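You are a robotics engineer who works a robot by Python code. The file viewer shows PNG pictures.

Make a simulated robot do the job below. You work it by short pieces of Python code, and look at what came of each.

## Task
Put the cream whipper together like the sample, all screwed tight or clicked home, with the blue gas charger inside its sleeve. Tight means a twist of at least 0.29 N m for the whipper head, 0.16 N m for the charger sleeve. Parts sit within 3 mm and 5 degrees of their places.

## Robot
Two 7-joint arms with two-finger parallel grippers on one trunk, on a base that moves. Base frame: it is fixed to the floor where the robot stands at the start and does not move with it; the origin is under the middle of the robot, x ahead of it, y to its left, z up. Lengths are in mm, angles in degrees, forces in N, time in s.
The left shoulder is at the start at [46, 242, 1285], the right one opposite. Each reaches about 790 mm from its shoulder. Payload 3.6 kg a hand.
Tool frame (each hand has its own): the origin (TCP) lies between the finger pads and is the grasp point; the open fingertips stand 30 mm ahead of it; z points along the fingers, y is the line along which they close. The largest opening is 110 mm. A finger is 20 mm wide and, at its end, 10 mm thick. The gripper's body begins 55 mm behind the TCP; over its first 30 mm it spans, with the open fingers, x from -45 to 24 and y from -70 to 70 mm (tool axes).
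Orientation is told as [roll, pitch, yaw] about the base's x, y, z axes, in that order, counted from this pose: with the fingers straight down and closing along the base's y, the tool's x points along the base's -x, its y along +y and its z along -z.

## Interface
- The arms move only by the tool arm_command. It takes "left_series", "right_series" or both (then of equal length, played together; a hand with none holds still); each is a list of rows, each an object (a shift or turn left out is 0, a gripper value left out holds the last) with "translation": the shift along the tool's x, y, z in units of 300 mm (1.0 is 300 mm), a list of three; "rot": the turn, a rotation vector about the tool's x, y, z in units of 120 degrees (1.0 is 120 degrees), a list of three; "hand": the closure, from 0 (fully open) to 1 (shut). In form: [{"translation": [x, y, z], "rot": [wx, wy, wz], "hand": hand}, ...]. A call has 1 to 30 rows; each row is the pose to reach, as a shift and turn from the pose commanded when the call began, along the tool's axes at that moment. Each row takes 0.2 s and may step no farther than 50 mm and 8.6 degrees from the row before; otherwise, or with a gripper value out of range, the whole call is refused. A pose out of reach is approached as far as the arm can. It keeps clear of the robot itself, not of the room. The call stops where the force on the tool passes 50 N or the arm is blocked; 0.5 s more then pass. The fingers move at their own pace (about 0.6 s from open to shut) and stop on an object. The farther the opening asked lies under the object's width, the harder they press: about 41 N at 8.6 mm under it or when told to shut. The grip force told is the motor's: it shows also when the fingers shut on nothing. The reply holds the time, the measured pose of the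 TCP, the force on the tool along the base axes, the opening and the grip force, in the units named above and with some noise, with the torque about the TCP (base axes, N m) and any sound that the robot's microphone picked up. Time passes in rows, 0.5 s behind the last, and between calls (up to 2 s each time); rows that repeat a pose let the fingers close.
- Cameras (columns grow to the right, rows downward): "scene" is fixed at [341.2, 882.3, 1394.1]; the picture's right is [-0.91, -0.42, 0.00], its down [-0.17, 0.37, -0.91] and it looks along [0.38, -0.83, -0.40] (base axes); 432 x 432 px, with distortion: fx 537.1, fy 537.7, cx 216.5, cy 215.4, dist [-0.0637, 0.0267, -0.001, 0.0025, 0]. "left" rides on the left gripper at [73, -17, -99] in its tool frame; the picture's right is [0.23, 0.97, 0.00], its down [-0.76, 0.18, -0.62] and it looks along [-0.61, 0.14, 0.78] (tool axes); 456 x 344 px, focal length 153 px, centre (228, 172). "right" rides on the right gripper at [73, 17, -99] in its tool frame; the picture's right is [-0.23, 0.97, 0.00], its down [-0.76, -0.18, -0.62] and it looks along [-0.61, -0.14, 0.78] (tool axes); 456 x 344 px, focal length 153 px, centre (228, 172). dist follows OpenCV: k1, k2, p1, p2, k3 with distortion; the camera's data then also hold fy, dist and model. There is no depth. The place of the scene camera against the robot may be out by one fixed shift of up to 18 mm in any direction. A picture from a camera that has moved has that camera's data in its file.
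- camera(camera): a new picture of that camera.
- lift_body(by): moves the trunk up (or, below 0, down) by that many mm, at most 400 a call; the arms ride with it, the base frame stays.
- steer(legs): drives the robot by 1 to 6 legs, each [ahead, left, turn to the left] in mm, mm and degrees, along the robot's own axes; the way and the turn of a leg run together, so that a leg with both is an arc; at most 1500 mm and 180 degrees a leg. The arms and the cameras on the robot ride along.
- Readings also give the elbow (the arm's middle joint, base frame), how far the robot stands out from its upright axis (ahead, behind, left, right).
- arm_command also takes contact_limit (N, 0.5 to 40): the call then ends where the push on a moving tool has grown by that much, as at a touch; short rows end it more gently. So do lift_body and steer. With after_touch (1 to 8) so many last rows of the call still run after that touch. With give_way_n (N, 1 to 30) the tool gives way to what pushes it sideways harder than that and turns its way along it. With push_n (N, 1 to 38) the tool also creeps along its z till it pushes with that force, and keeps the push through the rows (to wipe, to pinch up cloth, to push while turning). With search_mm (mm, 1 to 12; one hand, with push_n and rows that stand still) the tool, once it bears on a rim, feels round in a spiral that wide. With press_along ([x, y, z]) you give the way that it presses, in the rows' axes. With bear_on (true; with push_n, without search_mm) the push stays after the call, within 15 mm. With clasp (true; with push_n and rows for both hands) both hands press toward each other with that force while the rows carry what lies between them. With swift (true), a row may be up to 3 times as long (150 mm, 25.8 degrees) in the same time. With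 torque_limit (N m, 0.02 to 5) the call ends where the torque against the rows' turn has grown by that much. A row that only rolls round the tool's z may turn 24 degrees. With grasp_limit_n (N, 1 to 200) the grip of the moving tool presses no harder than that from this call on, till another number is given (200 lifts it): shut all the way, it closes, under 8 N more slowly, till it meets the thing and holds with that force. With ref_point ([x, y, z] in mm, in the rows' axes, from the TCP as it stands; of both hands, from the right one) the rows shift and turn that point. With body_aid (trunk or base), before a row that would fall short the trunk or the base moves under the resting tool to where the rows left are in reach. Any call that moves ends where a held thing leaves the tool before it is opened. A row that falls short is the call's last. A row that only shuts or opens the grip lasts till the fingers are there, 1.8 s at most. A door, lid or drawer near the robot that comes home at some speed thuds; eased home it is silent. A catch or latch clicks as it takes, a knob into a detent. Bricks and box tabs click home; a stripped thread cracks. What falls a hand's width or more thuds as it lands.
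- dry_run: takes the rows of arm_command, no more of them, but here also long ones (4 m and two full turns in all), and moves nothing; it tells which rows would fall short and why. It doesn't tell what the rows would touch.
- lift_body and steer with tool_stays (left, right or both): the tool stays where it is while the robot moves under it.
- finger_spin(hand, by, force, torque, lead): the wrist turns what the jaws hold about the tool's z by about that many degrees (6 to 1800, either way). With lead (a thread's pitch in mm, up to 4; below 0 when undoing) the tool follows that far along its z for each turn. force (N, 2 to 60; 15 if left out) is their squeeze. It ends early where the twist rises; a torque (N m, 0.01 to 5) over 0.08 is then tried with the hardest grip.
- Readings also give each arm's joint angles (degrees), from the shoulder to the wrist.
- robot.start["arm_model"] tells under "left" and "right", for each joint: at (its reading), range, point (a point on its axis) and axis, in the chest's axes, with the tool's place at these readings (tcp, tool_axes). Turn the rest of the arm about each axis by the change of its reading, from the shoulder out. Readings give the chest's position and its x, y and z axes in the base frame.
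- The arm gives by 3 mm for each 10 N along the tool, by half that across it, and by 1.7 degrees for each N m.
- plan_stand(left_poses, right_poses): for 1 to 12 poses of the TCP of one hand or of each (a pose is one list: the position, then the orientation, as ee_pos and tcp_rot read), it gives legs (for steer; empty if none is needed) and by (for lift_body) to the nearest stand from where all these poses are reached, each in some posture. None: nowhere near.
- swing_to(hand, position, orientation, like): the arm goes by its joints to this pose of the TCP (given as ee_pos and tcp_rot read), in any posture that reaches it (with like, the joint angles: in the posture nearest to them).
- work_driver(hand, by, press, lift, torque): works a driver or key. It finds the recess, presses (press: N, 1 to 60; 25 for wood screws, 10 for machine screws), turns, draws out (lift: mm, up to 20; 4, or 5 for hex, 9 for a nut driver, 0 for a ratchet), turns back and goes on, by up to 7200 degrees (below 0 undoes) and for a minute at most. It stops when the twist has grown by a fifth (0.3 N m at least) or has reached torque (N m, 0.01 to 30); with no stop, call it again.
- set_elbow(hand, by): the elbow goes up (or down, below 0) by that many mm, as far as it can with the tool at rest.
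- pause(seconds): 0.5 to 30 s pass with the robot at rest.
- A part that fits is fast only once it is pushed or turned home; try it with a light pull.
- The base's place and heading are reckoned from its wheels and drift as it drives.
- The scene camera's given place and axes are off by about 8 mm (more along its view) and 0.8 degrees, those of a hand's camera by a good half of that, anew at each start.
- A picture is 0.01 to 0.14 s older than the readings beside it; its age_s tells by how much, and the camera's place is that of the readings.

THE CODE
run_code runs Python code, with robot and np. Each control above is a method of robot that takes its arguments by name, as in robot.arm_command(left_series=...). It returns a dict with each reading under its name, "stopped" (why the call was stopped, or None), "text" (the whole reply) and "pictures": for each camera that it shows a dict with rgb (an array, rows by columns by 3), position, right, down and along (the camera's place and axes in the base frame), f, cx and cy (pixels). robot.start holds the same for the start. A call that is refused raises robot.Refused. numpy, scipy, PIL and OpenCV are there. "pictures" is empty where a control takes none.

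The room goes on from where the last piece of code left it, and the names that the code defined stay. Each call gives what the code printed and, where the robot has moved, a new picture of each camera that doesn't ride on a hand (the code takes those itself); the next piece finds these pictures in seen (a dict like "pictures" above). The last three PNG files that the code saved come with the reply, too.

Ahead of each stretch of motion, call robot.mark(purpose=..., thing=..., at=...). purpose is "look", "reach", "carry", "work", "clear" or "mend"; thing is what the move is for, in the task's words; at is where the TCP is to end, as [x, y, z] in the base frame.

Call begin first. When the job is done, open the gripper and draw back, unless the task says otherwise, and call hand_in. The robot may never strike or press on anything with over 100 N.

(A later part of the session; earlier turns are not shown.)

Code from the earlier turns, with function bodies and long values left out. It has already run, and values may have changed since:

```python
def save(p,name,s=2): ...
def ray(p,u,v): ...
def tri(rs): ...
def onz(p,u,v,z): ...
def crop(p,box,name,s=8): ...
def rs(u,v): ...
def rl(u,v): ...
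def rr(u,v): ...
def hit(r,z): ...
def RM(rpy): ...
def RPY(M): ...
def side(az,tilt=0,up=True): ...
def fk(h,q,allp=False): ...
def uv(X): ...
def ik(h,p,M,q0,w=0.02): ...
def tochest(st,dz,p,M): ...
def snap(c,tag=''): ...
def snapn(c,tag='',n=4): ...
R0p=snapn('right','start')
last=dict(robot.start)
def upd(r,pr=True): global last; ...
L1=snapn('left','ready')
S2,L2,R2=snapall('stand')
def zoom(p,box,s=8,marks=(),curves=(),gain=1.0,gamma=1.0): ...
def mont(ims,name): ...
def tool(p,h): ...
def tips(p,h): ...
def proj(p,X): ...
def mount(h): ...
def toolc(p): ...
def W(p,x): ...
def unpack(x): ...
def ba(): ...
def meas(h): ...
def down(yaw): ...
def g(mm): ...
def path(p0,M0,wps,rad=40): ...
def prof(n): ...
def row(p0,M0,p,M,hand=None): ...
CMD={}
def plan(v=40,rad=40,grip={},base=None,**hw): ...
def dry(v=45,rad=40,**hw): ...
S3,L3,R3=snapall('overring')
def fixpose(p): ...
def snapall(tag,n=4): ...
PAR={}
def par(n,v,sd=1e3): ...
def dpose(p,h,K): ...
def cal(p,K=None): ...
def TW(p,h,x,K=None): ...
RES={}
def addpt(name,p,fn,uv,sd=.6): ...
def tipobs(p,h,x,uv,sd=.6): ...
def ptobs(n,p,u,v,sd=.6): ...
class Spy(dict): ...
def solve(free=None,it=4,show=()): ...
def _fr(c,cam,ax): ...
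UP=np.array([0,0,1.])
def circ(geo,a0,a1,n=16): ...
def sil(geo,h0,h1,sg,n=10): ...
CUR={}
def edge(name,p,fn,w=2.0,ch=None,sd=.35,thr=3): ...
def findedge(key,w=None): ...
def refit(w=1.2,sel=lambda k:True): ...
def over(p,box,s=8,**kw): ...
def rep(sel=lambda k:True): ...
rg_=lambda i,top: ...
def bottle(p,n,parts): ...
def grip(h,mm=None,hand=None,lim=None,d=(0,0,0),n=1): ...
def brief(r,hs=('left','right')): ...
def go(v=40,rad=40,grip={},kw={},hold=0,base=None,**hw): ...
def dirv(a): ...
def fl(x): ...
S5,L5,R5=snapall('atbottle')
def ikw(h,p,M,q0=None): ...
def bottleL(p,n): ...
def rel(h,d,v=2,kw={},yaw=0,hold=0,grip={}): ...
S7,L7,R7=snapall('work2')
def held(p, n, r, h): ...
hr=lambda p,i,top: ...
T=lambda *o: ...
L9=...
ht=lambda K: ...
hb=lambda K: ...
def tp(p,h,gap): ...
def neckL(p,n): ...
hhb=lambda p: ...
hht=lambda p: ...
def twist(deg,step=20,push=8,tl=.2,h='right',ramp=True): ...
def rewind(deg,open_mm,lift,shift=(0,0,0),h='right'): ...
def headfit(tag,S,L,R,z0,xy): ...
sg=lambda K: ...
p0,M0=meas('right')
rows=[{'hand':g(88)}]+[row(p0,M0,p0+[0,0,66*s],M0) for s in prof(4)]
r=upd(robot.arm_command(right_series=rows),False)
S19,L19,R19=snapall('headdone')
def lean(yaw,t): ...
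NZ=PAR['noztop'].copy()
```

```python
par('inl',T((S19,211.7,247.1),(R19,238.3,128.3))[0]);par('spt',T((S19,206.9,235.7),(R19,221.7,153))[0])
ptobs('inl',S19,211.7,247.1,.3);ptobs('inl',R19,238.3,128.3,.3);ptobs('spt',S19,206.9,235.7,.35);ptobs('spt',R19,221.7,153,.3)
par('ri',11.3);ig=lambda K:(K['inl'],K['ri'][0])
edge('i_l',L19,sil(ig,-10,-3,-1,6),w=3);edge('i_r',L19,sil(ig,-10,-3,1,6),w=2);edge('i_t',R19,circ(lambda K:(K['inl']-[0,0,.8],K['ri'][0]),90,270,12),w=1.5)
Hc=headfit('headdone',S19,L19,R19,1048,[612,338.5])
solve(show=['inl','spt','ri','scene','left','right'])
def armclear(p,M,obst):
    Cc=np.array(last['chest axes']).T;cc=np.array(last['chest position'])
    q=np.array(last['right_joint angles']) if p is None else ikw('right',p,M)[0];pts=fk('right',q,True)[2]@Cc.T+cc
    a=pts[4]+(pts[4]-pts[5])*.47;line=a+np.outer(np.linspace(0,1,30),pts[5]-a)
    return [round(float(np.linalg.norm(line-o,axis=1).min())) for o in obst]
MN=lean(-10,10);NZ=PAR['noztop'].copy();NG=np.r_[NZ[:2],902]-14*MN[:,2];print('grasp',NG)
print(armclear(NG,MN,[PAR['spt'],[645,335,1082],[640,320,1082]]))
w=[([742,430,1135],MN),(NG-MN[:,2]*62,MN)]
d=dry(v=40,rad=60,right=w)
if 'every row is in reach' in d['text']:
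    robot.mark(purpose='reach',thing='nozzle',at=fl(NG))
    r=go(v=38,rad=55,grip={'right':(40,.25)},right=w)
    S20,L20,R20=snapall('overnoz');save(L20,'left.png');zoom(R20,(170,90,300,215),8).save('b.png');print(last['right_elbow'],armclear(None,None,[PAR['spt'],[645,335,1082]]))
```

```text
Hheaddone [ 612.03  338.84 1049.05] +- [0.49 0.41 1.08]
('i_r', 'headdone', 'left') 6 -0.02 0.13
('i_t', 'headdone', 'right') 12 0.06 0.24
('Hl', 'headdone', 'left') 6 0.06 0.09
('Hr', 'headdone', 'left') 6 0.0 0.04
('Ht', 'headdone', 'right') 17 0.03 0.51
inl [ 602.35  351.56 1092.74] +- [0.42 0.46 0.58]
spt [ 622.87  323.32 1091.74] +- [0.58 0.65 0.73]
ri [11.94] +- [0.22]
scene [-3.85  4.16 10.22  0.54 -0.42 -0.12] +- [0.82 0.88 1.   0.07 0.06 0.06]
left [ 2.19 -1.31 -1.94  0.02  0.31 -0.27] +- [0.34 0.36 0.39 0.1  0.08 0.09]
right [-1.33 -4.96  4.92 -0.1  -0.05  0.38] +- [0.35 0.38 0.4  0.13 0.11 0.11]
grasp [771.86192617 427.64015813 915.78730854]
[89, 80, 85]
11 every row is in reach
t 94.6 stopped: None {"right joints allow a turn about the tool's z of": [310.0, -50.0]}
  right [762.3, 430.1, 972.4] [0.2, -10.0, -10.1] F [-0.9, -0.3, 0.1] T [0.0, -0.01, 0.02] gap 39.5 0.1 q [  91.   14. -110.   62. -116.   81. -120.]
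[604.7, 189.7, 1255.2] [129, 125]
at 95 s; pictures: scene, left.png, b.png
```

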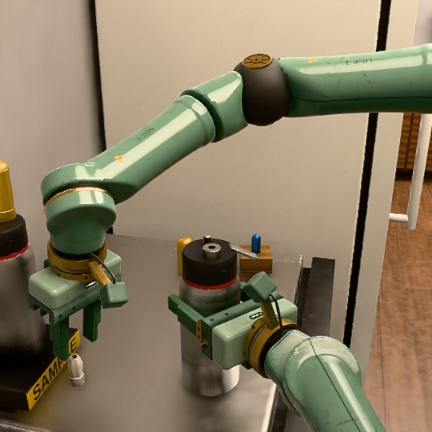

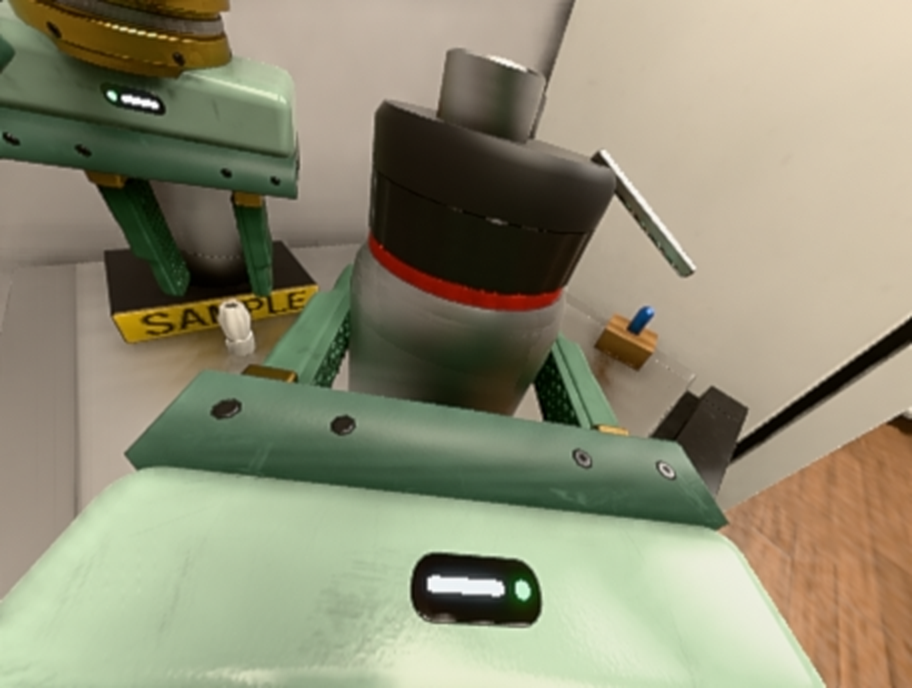

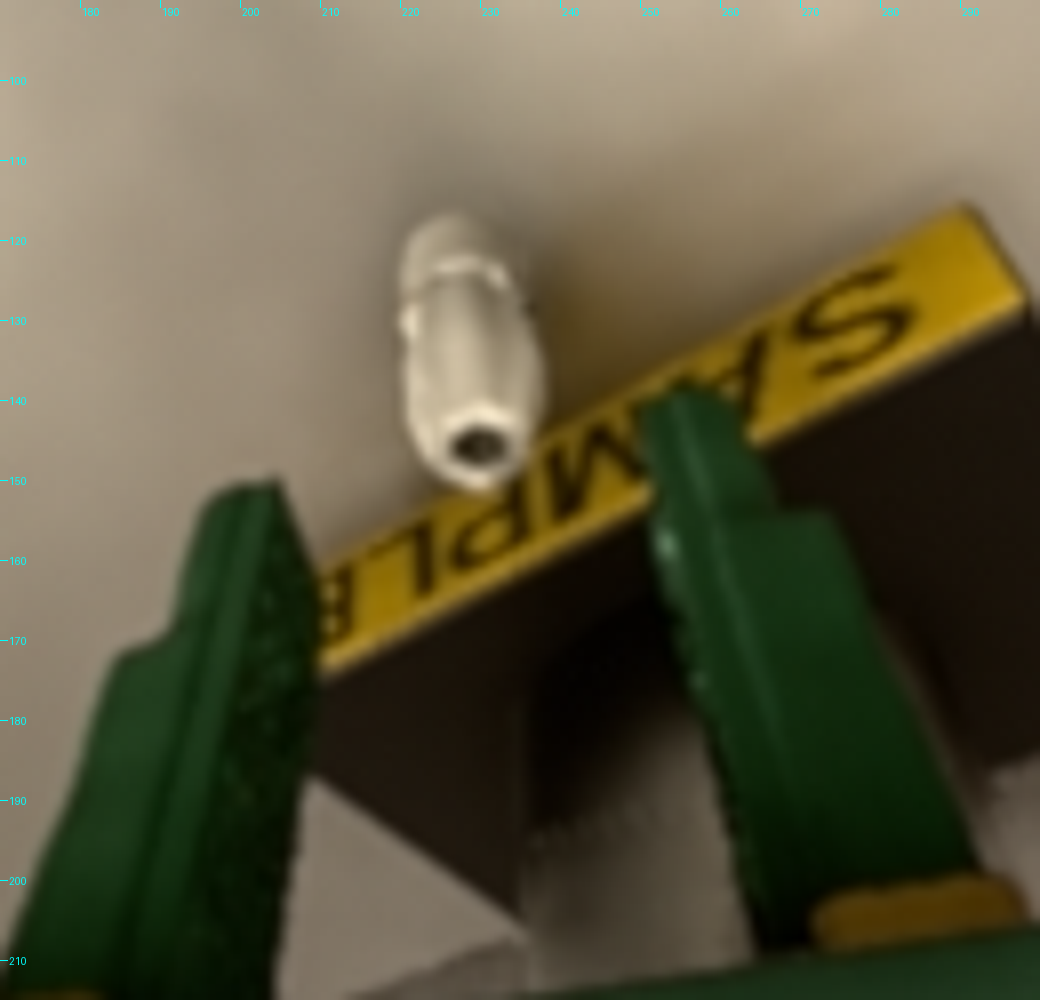

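```python
ptobs('noztop',R20,229.8,145.5,.3);solve(show=['noztop']);NZ=PAR['noztop'].copy();NG=np.r_[NZ[:2],901.5]-14*MN[:,2]
r=go(v=18,right=[(NG,MN)])
S21,L21,R21=snapall('atnoz');t,M=meas('right');print('nozzle mid in tool',M.T@(np.r_[NZ[:2],901.5]-t))
mont([zoom(R21,(180,110,290,215),7,marks=proj(cal(R21),[NZ])),zoom(S21,(20,290,140,400),7)],'a.png')
```

```text
noztop [773.62 427.78 923.73] +- [0.75 0.45 0.76]
t 95.9 stopped: None {"right joints allow a turn about the tool's z of": [310.0, -50.0]}
  right [772.9, 429.4, 915.8] [0.2, -9.9, -10.1] F [0.8, -0.8, 0.9] T [0.02, 0.02, 0.02] gap 39.5 0.1 q [  83.    9. -110.   50. -116.   75. -124.]
nozzle mid in tool [ 1.48072564 -1.51672302 14.25251982]
at 96 s; pictures: scene, a.png
```

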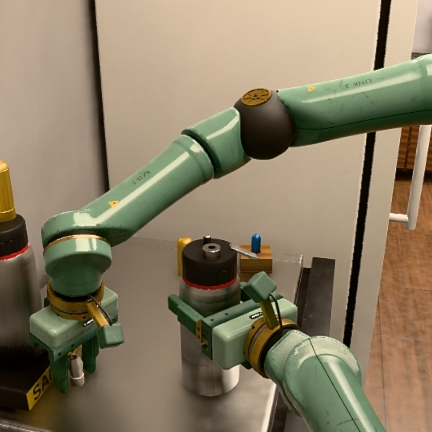

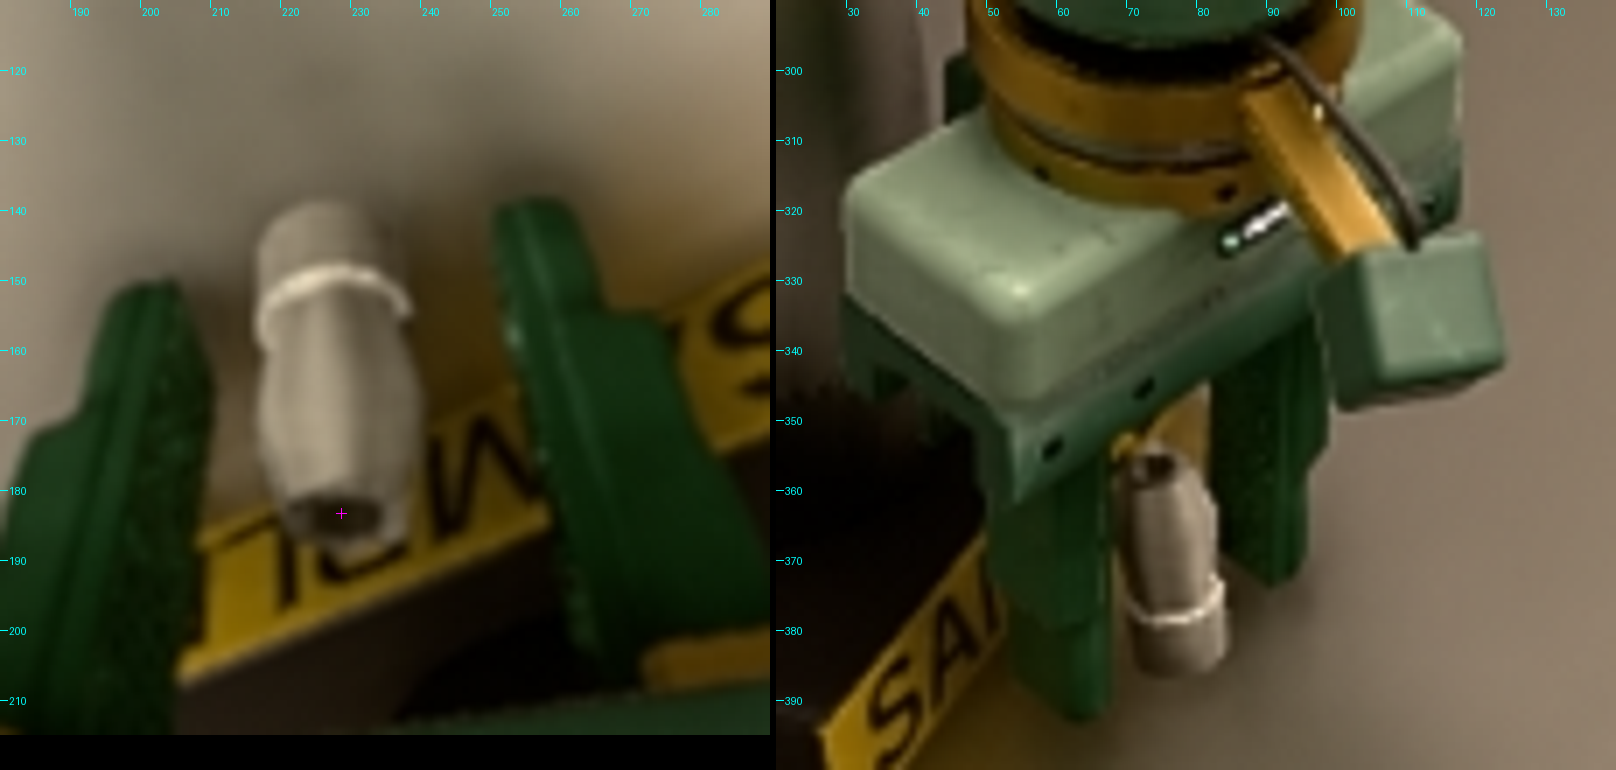

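```python
ptobs('noztop',R21,229.2,183.5,.5)
r=grip('right',hand=1,lim=35,d=M[:,1]*-1.3+M[:,0]*1.0,n=3)
t,M=meas('right');nb=M.T@(np.r_[NZ[:2],879.5]-t);nax=M.T@UP;print(nb,nax)
S22,L22,R22=snapall('nozgrip');zoom(R22,(180,110,290,215),7,marks=proj(cal(R22),[NZ])).save('a.png')
```

```text
t 97.2 stopped: None {'left_mean force': [-0.07, 0.08, -8.36], 'right_mean force': [0.04, 0.16, 1.19], "right joints allow a turn about the tool's z of": [310.0, -50.0]}
  right [771.7, 429.0, 915.7] [-0.1, -10.0, -10.0] F [0.9, 0.2, 0.5] T [0.04, 0.01, -0.02] gap 18.7 32.0 q [  84.    9. -110.   50. -116.   75. -123.]
[ 4.21561427 -0.80353301 36.0165741 ] [-0.17364818 -0.00171881 -0.98480625]
at 97 s; pictures: scene, a.png
```

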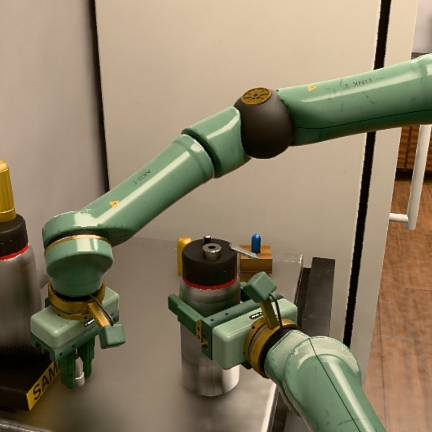

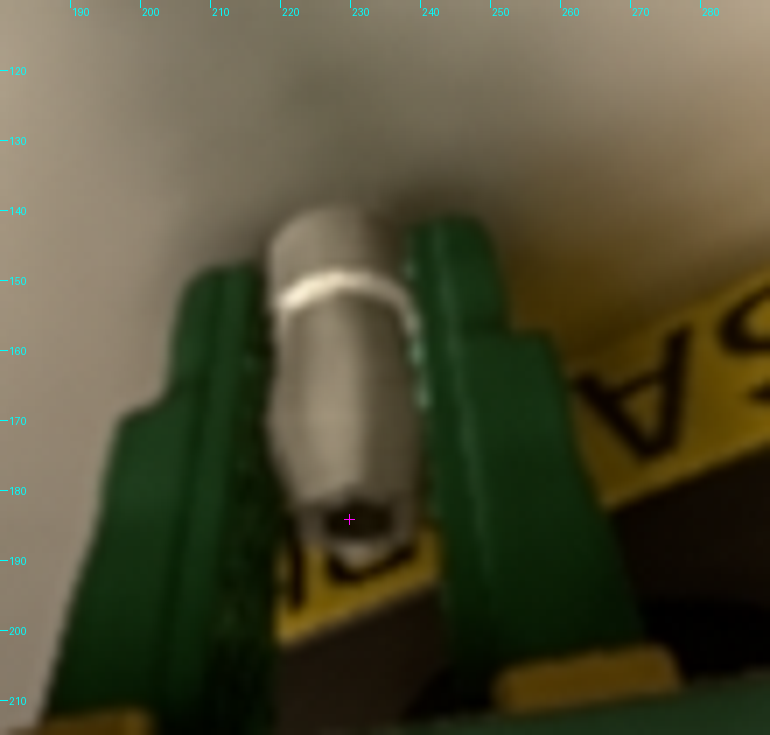

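```python
nb[1]=0;CMD['right']=None;MP=lean(-42,10);SP=PAR['spt'].copy();tgt=SP+[0,0,7]-MP@nb
w=[([748,430,1150],MN),(tgt+[0,0,30],MP),(tgt,MP)]
d=dry(v=38,rad=50,right=w)
if 'every row is in reach' in d['text']:
    robot.mark(purpose='carry',thing='nozzle',at=fl(tgt))
    r=go(v=36,rad=50,right=w)
    S23,L23,R23=snapall('nozover')
    par('nh',[nb[0],0,nb[2],-.176,0],[.8,.4,.6,.012,.008]);par('rc',9.8,.6)
    nc=lambda p,h=0:held(p,'nh',lambda K:K['rc'][0],h)
    addpt('nh_top',R23,lambda K:nc(R23,44.2)(K)[0],(231,184.2),.5)
    edge('n_b',R23,circ(nc(R23),-70,70,10));edge('n_b',S23,circ(nc(S23),-70,70,8));edge('n_b',L23,circ(nc(L23),-60,60,8),w=3)
    for p in (S23,L23): edge('n_l',p,sil(nc(p),1,4.5,-1,4),w=2.5);edge('n_r',p,sil(nc(p),1,4.5,1,4),w=2.5)
    mont([over(L23,(215,0,315,80),8),over(S23,(180,195,240,265),10,marks=proj(cal(S23),[PAR['spt'],PAR['inl']]))],'a.png');over(R23,(190,105,280,200),9,marks=proj(cal(R23),[PAR['spt'],PAR['inl']])).save('b.png')
```

```text
15 every row is in reach
t 100.7 stopped: None {"right joints allow a turn about the tool's z of": [270.0, -100.0]}
  right [621.2, 322.2, 1133.8] [-0.1, -9.8, -41.7] F [0.8, -0.4, -0.2] T [0.02, 0.01, -0.03] gap 18.7 31.8 q [ 114.   37. -107.  115. -117.  106.  -75.]
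at 101 s; pictures: scene, a.png, b.png
```

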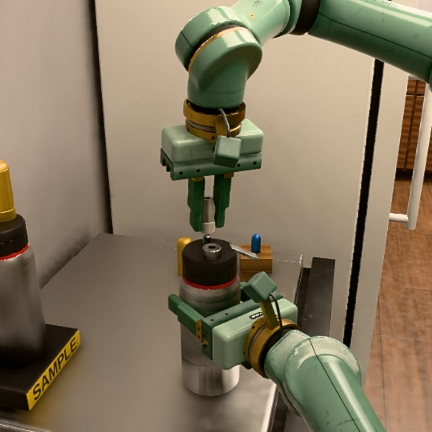

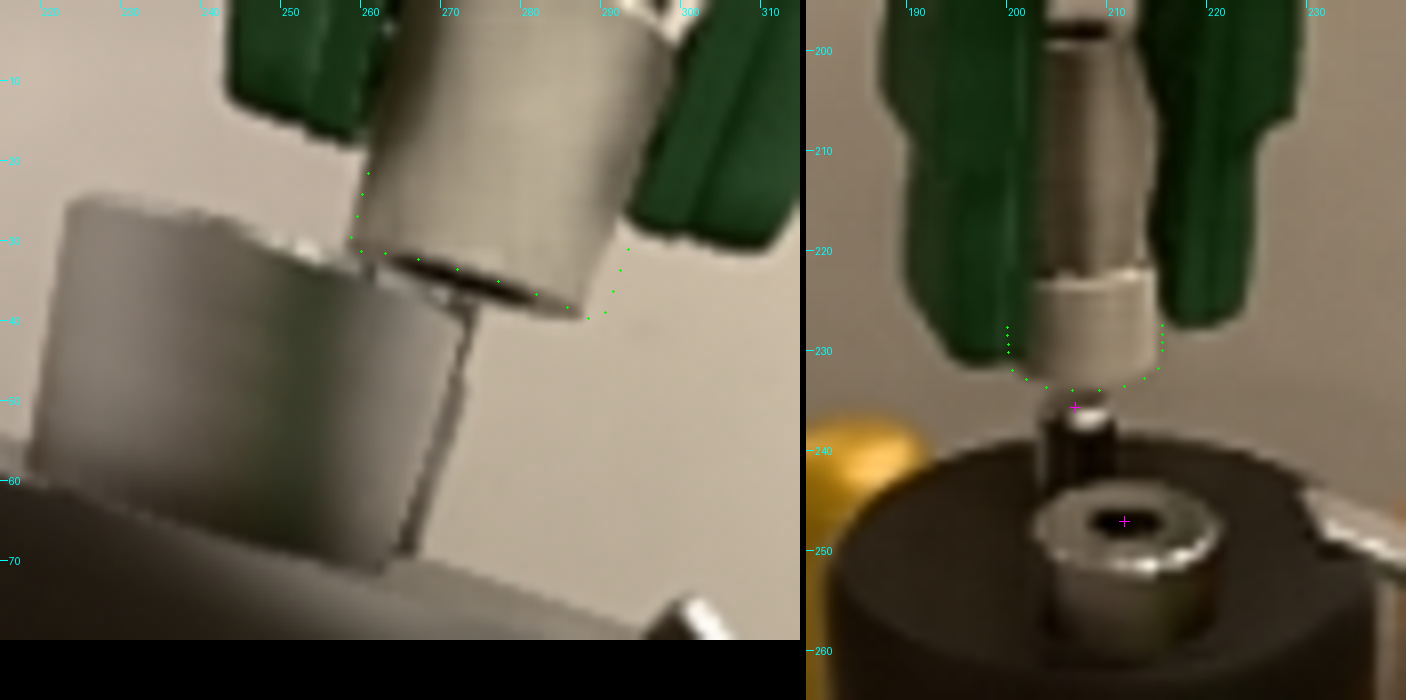

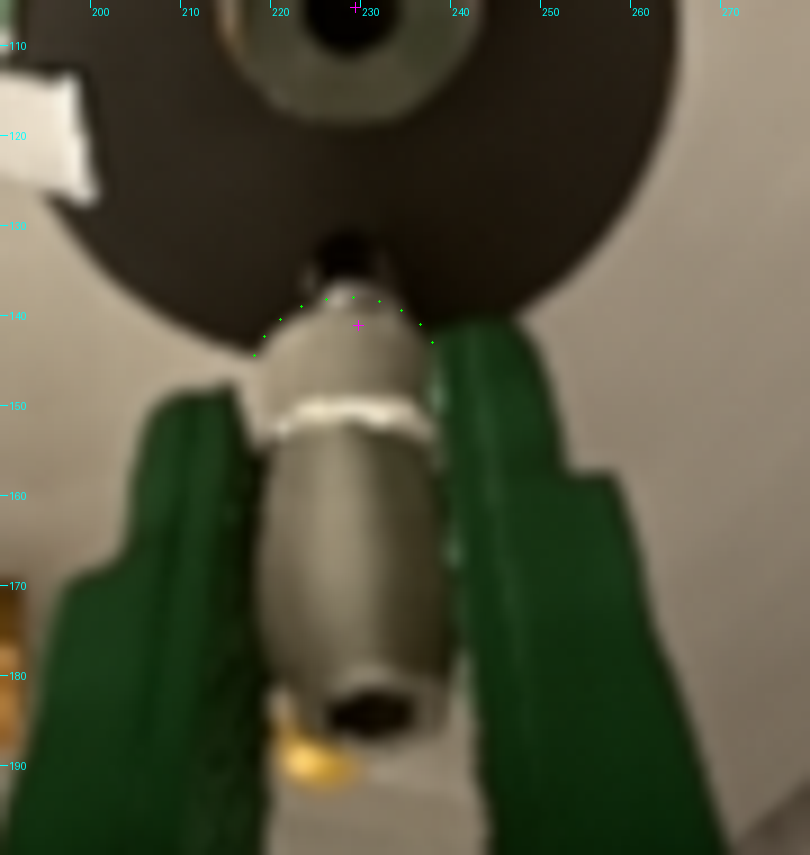

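```python
def drop(*ks):
    for k in ks: RES.pop(k,None);CUR.pop(k,None)
drop(('n_l','nozover','scene'))
ptobs('inl',R23,228.6,106.3,.3)
par('rs',5,.3);sg_=lambda K:(K['spt'],K['rs'][0])
edge('p_r',L23,sil(sg_,-8,-3,1,5),w=1.5,ch=(1,1,1));edge('p_r',L19,sil(sg_,-8,-3,1,5),w=1.5,ch=(1,1,1));edge('p_t',R19,circ(sg_,-160,160,12),w=1.2)
edge('i_l',L23,sil(ig,-10,-3,-1,6),w=3);edge('i_l',L19,sil(ig,-10,-3,-1,6),w=3)
addpt('sp_s',S23,lambda K:K['spt']-[0,0,5],(207.2,239.6),.4)
edge('n_b',S23,circ(nc(S23),-35,70,8));edge('n_r',L23,sil(nc(L23),1,3.5,1,4),w=3.5)
for i in range(3): solve(it=2);refit(2,sel=lambda k:k[1]=='nozover')
solve(show=['nh','rc','spt','rs','inl','ri','d_nozoverright','d_nozoverleft']);rep(lambda k:k[1]=='nozover')
c,_,ax=nc(R23)(PAR);print(c,ax,PAR['spt']-c)
mont([over(L23,(215,0,315,80),8),over(R23,(205,95,255,160),10,marks=proj(cal(R23),[PAR['spt'],PAR['inl']]),gamma=.6)],'a.png')
```

```text
nh [ 4.4   0.06 35.82 -0.18 -0.  ] +- [0.36 0.21 0.41 0.01 0.01]
rc [9.2] +- [0.09]
spt [ 623.17  323.42 1091.59] +- [0.46 0.46 0.58]
rs [4.91] +- [0.16]
inl [ 602.14  351.12 1092.69] +- [0.36 0.33 0.55]
ri [11.86] +- [0.09]
d_nozoverright [ 0.12  0.27  0.03  0.02 -0.01 -0.01] +- [0.26 0.28 0.32 0.12 0.12 0.12]
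d_nozoverleft [-0.35 -0.2   0.07  0.02 -0.05 -0.03] +- [0.32 0.29 0.31 0.11 0.12 0.11]
('n_b', 'nozover', 'right') 9 -0.28 0.74
('n_b', 'nozover', 'scene') 8 -0.41 0.97
('n_b', 'nozover', 'left') 5 -0.12 0.85
('n_r', 'nozover', 'scene') 4 -0.18 0.2
('n_l', 'nozover', 'left') 4 -0.01 0.14
('n_r', 'nozover', 'left') 4 0.05 0.07
('p_r', 'nozover', 'left') 5 0.03 0.08
('i_l', 'nozover', 'left') 6 -0.03 0.15
[ 622.64140562  321.315384   1097.79007895] [ 0.00603093 -0.00551534  0.9999666 ] [ 0.52579211  2.1080001  -6.19796795]
at 101 s; pictures: a.png
```

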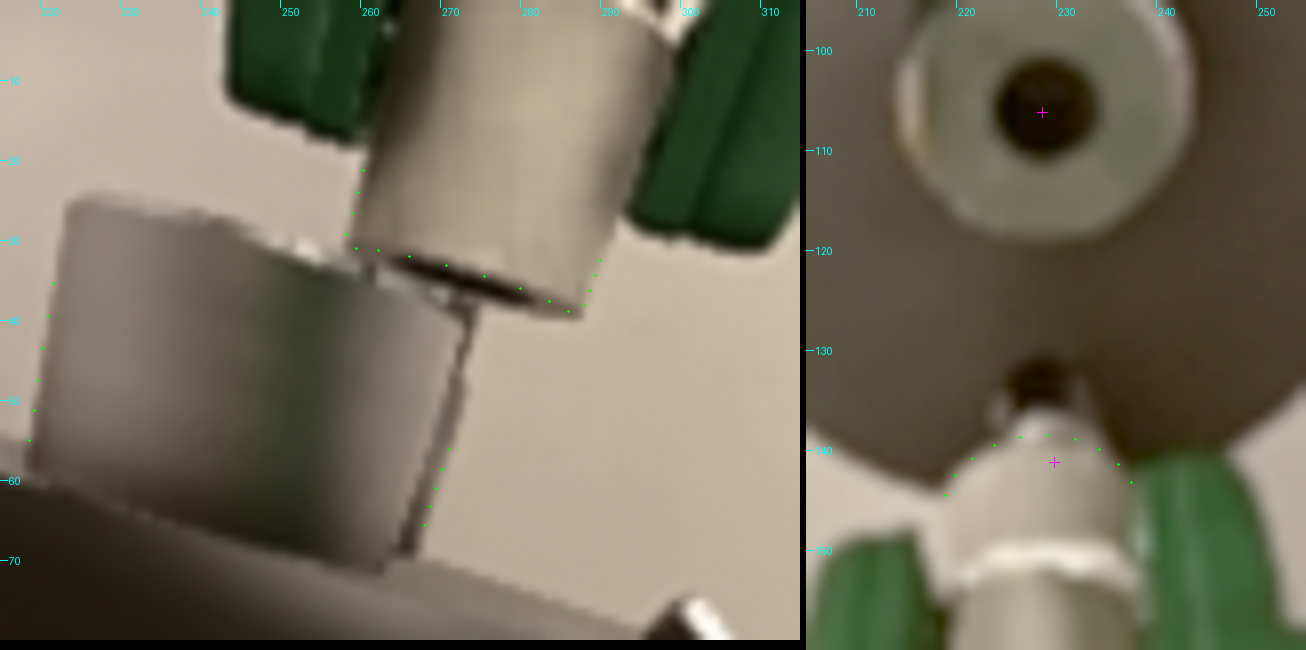

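```python
p0,M0=dpose(R23,'right',PAR);d=np.array([.25,1.75,0]);zN0=p0[2]
robot.mark(purpose='work',thing='nozzle',at=fl(p0+d+[0,0,-17.5]))
r=go(v=2.2,rad=1.5,kw=dict(contact_limit=6),base={'right':(p0,M0)},right=[(p0+d+[0,0,-3],M0),(p0+d+[0,0,-18],M0)])
S24,L24,R24=snapall('nozon');print('down',zN0-last['right_ee_pos'][2],last['left_contact_force'])
mont([zoom(L24,(215,0,315,90),8),zoom(S24,(180,195,240,265),10)],'a.png')
```

```text
t 103.2 stopped: stopped in row 10 (right hand): the force on the tool changed by as much as was asked; the commanded pose now lies on the row's line, as far along as the tool got {"right joints allow a turn about the tool's z of": [270.0, -100.0]}
  right [620.3, 324.9, 1122.0] [-0.1, -9.8, -41.8] F [1.4, 0.4, -2.0] T [0.0, -0.02, -0.04] gap 18.7 32.5 q [ 113.   37. -107.  115. -118.  104.  -74.]
down 11.83460976667061 [0.0, -0.3, -8.3]
at 103 s; pictures: scene, a.png
```

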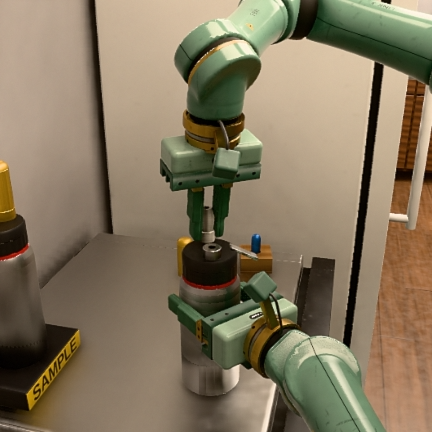

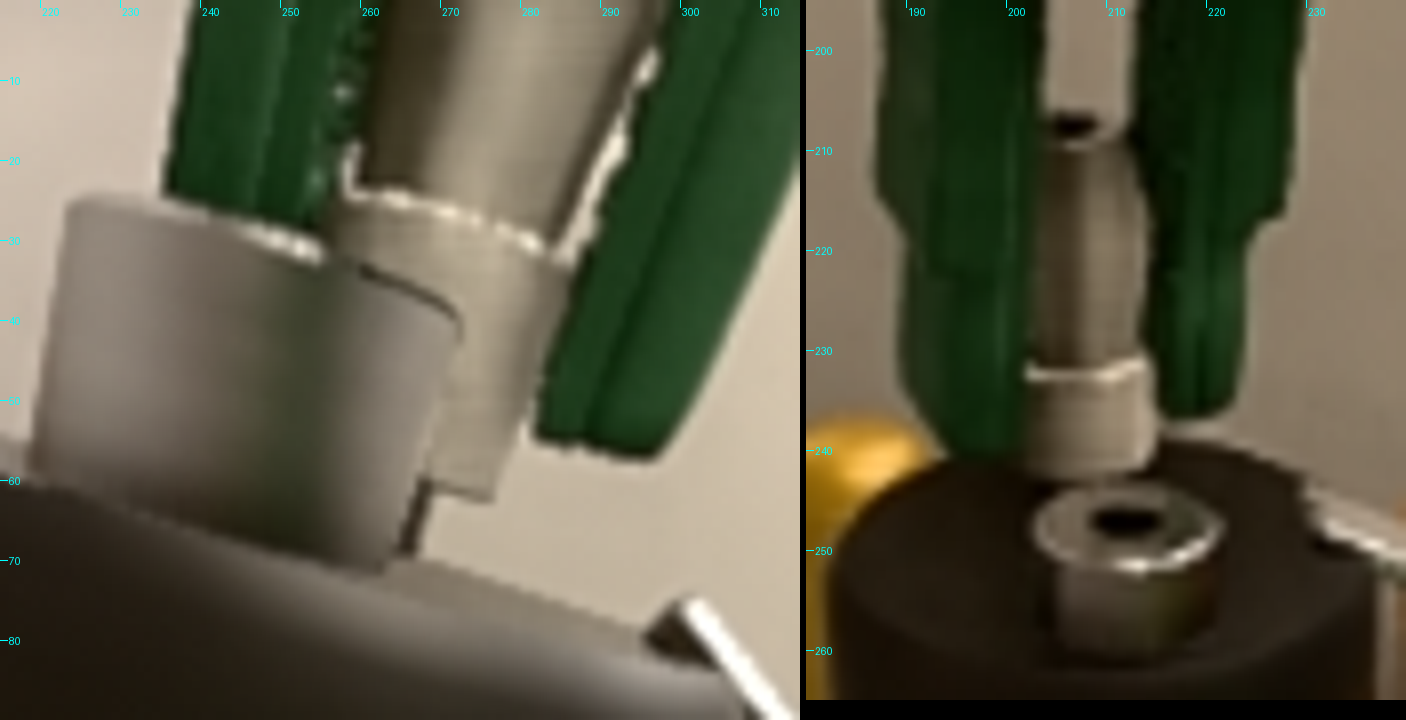

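```python
r=rel('right',(.3,0,-12),v=1.5,kw=dict(contact_limit=25));print(r['text'])
S25,L25,R25=snapall('nozpress');print('down',zN0-last['right_ee_pos'][2],last['left_contact_force'])
mont([zoom(L25,(215,0,315,90),8),zoom(S25,(180,195,240,265),10)],'a.png')
```

```text
t 105.7 stopped: None {"right joints allow a turn about the tool's z of": [270.0, -100.0], 'heard': 'snap'}
  right [621.0, 325.6, 1116.4] [0.1, -10.2, -41.8] F [-2.7, -1.5, 13.9] T [-0.09, 0.01, 0.02] gap 18.4 32.2 q [ 112.   36. -107.  115. -119.  104.  -73.]
t: 105.7
left_ee_pos: [607.2, 340.2, 1009.8]
left_tcp_rot: [-67.3, 89.7, 84.2]
left_contact_force: [3.2, 0.2, -10.4]
left_ft_torque: [0.01, -0.09, 0.06]
left_finger_gap: 76.9
left_finger_force: 40.9
left_joint angles: [28.9, 9.4, -69.9, 97.1, 127.1, 25.1, 65.1]
left_elbow: [242.6, 642.9, 1005.6]
right_ee_pos: [621.0, 325.6, 1116.4]
right_tcp_rot: [0.1, -10.2, -41.8]
right_contact_force: [-2.7, -1.5, 13.9]
right_ft_torque: [-0.09, 0.01, 0.02]
right_finger_gap: 18.4
right_finger_force: 32.2
right_joint angles: [112.2, 36.4, -107.4, 114.7, -118.8, 103.8, -72.9]
right_elbow: [602.2, 63.8, 1355.6]
right joints allow a turn about the tool's z of: [270.0, -100.0]
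trunk travel left (down, up): [-398.0, 365.0]
robot x, y, heading: [169.0, 325.9, 21.8]
stands out: [476.0, 324.0, 326.0, 473.0]
chest position: [193.7, 335.7, 1284.4]
chest axes: [[0.9251, 0.3724, -0.0741], [-0.3734, 0.9277, 0.0002], [0.0688, 0.0275, 0.9973]]
heard: snap
down 17.43460976667052 [3.2, 0.2, -10.4]
at 106 s; pictures: scene, a.png
```

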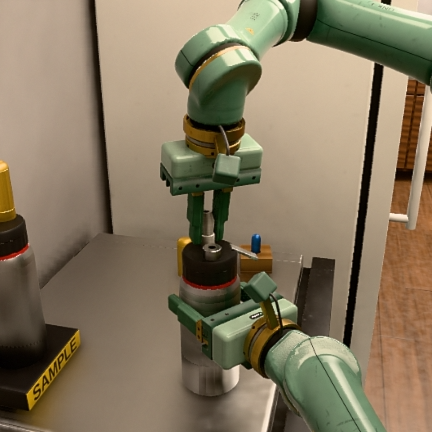

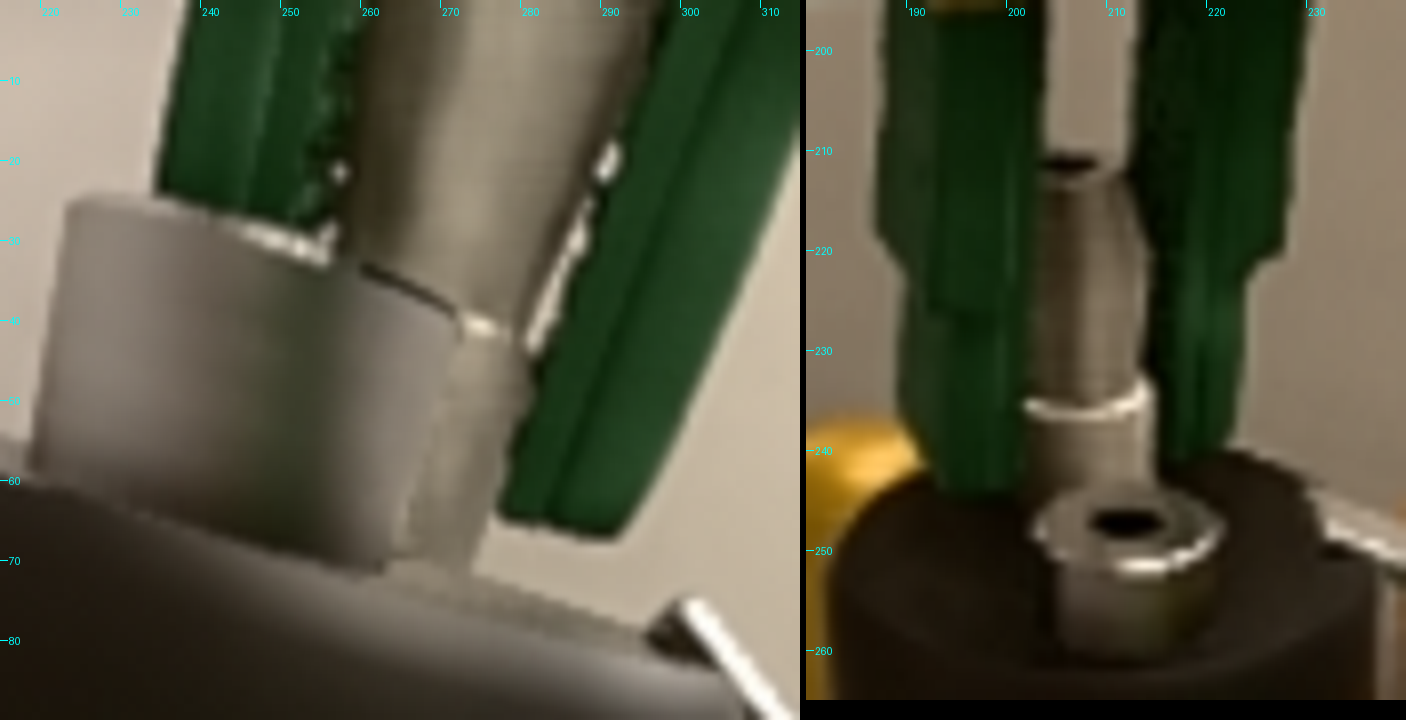

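```python
r=rel('right',(-.4,-.2,6.8),v=2.5,hold=2)
S26,L26,R26=snapall('nozpull');print('down',zN0-last['right_ee_pos'][2],last['left_contact_force'])
mont([zoom(L26,(215,0,315,90),8),zoom(S26,(180,195,240,265),10)],'a.png')
```

```text
t 106.9 stopped: None {'left_mean force': [0.43, -0.72, -8.42], 'right_mean force': [0.32, 0.63, -1.05], "right joints allow a turn about the tool's z of": [270.0, -100.0]}
  right [621.5, 325.1, 1116.5] [0.1, -10.1, -41.8] F [-0.1, 2.1, -1.5] T [-0.02, -0.06, -0.04] gap 18.4 32.3 q [ 112.   37. -107.  115. -119.  104.  -73.]
down 17.33460976667061 [0.5, -1.3, -8.9]
at 107 s; pictures: scene, a.png
```

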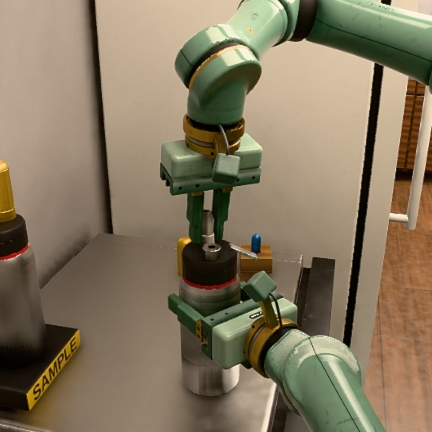

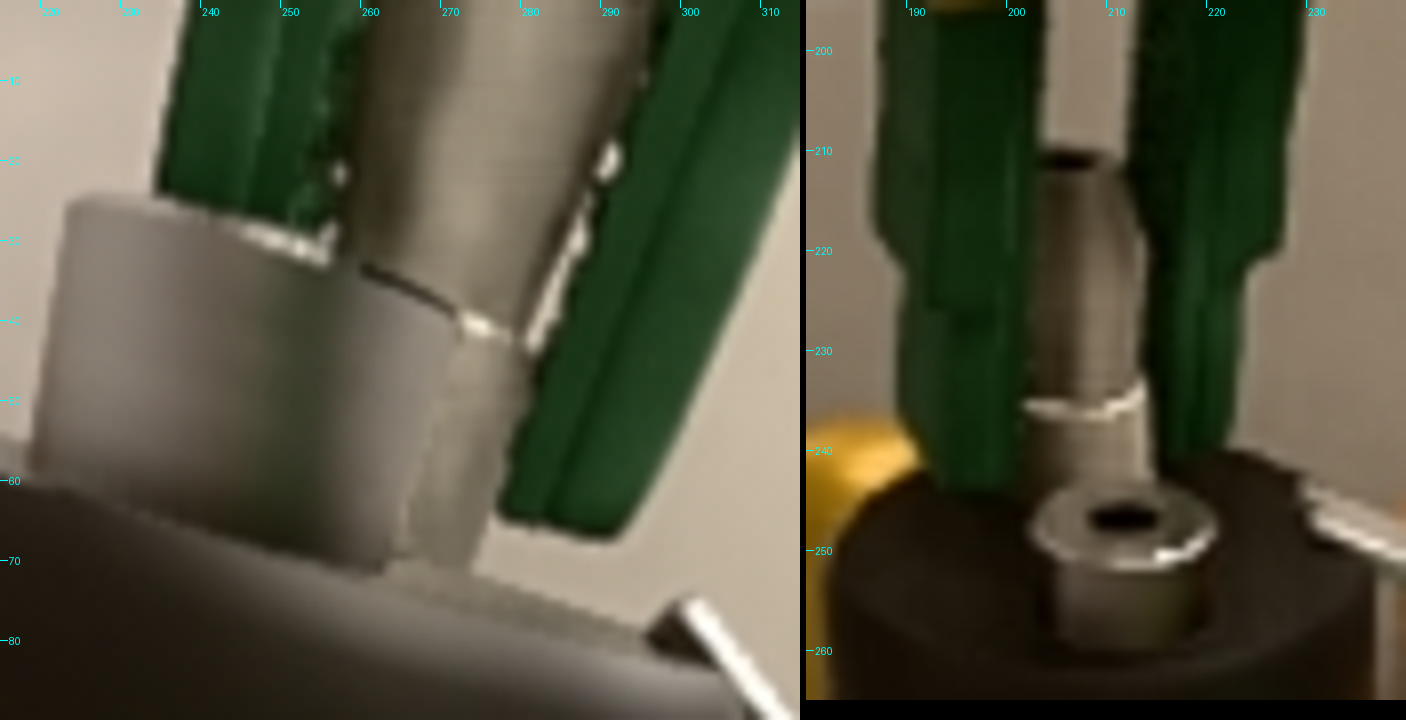

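```python
r=rel('right',(0,0,1.8),v=2.5,hold=2)
S26,L26,R26=snapall('nozpull2');print('down',zN0-last['right_ee_pos'][2],last['left_contact_force'],last['left_ee_pos'])
mont([zoom(L26,(215,0,315,90),8),zoom(S26,(180,195,240,265),10)],'a.png')
# charger and sleeve from earlier pictures
par('ch',PAR['chtop'][:2]);par('rch',9,.5);cg=lambda K:(np.r_[K['ch'],910],K['rch'][0])
par('sl',[779,91]);par('rsl',15,1);slg=lambda K:(np.r_[K['sl'],879.5],K['rsl'][0])
for p in (S2,L1,L3,L5,L9,R5,R7): edge('c_l',p,sil(cg,5,26,-1,5),w=2,ch=(-1,0,1));edge('c_r',p,sil(cg,5,26,1,5),w=2,ch=(-1,0,1))
for p in (S2,L1,L2,R2,R5,R7): edge('v_l',p,sil(slg,15,55,-1,5),w=3,ch=(-1,0,1));edge('v_r',p,sil(slg,15,55,1,5),w=3,ch=(-1,0,1))
fr=['ch','rch','sl','rsl']
for i in range(3): solve(free=fr);refit(2,sel=lambda k:k[0][:2] in('c_','v_'))
solve(show=fr+['chtop','bA'])
# fridge: the black seam, seen from two places
def vline(*o):
    A=[];b=[]
    for p,u,v in o:
        q,d=ray(cal(p),u,v);n=np.array([-d[1],d[0]]);n/=np.linalg.norm(n);A.append(n);b.append(n@q[:2])
    return np.linalg.lstsq(np.array(A),np.array(b),rcond=None)[0]
s=vline((S2,364,216),(L1,235,100),(R0p,180,133));print('seam',s,uv(s))
CH=PAR['ch']
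for z in (1100,1000,950): q=ikw('right',[CH[0],CH[1],z],down(-50));print(q,uv(q[2]))
```

```text
t 107.6 stopped: None {'left_mean force': [-0.48, -1.66, -5.4], 'right_mean force': [0.56, 2.05, -4.13], "right joints allow a turn about the tool's z of": [270.0, -100.0]}
  right [620.5, 323.8, 1117.4] [0.1, -10.0, -41.7] F [0.6, 1.9, -5.2] T [0.07, -0.01, -0.05] gap 18.4 31.8 q [ 112.   37. -107.  115. -119.  104.  -73.]
down 16.43460976667052 [0.2, -2.8, -4.5] [606.9, 339.9, 1011.7]
ch [675.26   6.14] +- [0.55 1.09]
rch [7.65] +- [0.09]
sl [783.46  91.88] +- [0.73 0.97]
rsl [13.82] +- [0.12]
chtop [674.97   6.49 939.49] +- [1.21 1.72 1.11]
bA [690.14  46.09 910.03] +- [1.05 1.47 1.15]
seam [ 504.63515195 -170.59626014] [ -51. -358.]
(array([ 112.,   91., -106.,  111., -126.,  112., -125.]), np.float64(0.0), array([ 441., -163., 1282.])) [-111. -337.]
(array([ 104.,   89., -117.,  108., -121.,   87., -113.]), np.float64(0.0), array([ 452., -157., 1275.])) [ -99. -333.]
(array([  98.,   85., -121.,  104., -118.,   75., -108.]), np.float64(0.0), array([ 468., -148., 1272.])) [ -82. -328.]
at 108 s; pictures: scene, a.png
```

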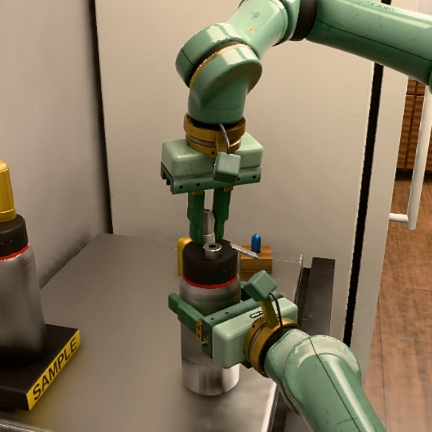

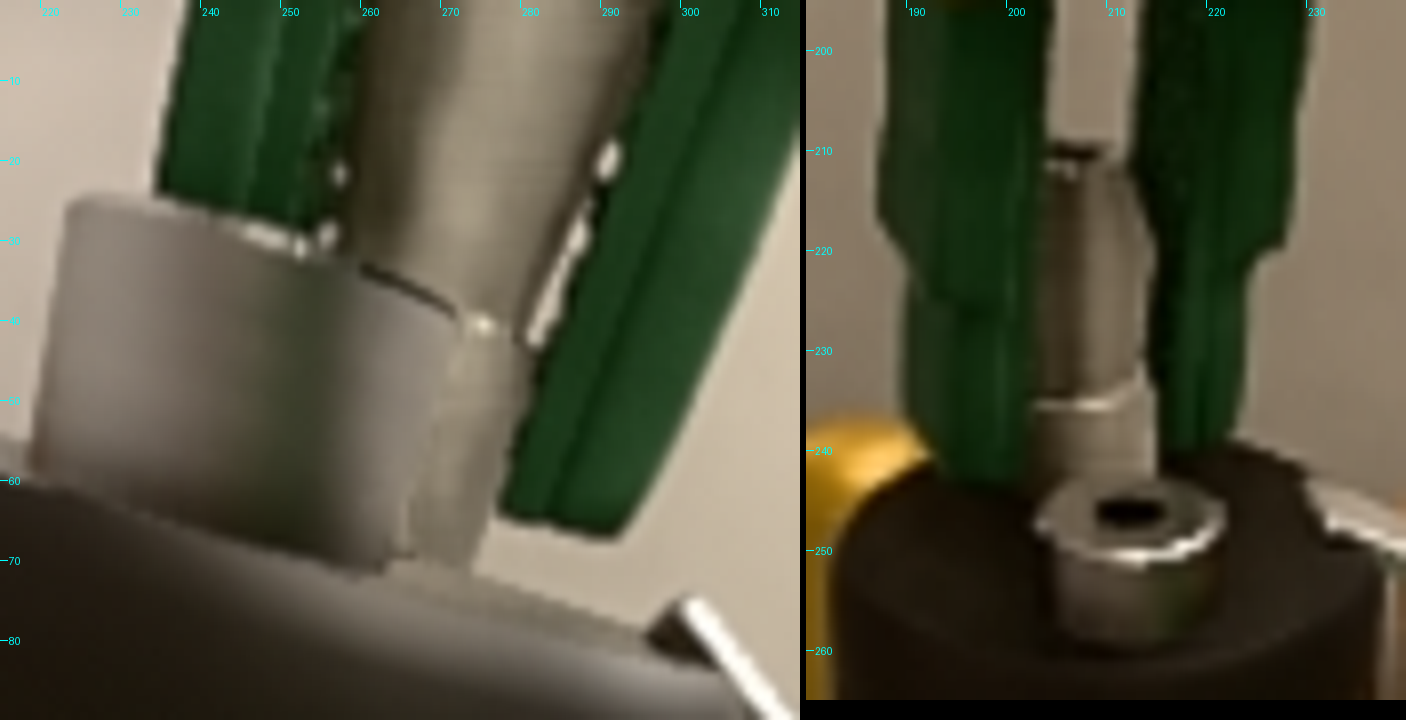

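```python
def darkest(p,v,u0,u1):
    a=p['rgb'][int(v),u0:u1].astype(float).sum(1);w=np.clip(np.median(np.r_[a[:2],a[-2:]])*.6-a,0,None);return (w*(np.arange(u0,u1)+.5)).sum()/w.sum(),int(v)+.5
obs=[(S2,*darkest(S2,200,355,378)),(S2,*darkest(S2,100,365,390)),(L1,*darkest(L1,40,235,256)),(L1,*darkest(L1,130,214,233)),(L2,*darkest(L2,100,380,406)),(L3,*darkest(L3,150,390,420)),(L9,*darkest(L9,190,405,435))]
print([o[1:] for o in obs]);s=vline(*obs);print(s,uv(s))
for p,u,v in obs:
    q,d=ray(cal(p),u,v);n=np.array([-d[1],d[0]]);n/=np.linalg.norm(n);print(round(n@(s-q[:2]),1),end=' ')
mont([zoom(S2,(330,0,432,330),3),zoom(L1,(190,0,340,220),4),zoom(L2,(300,20,456,220),4)],'a.png')
print('handle',vline((S2,416,170),(L1,281,100),(L2,420,122)),'front edge',vline((S2,402,110),(L1,271,50),(L2,400,133)),'back',vline((S2,106,150),(L2,261,55),(L3,268,58),(L1,66,50)))
```

```text
[(np.float64(363.92813484862955), 200.5), (np.float64(375.35861182519284), 100.5), (np.float64(247.6086439922768), 40.5), (np.float64(225.7726719415703), 130.5), (np.float64(396.9425186741363), 100.5), (np.float64(408.2682701609358), 150.5), (np.float64(422.879512195122), 190.5)]
[ 511.9075636  -183.18858445] [ -47. -372.]
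-0.0 0.3 0.1 -0.2 -0.1 0.4 -0.5 handle [ 427.64030578 -309.71256171] front edge [ 447.19338138 -154.2886865 ] back [1070.18810913  -64.22291342]
at 108 s; pictures: a.png
```

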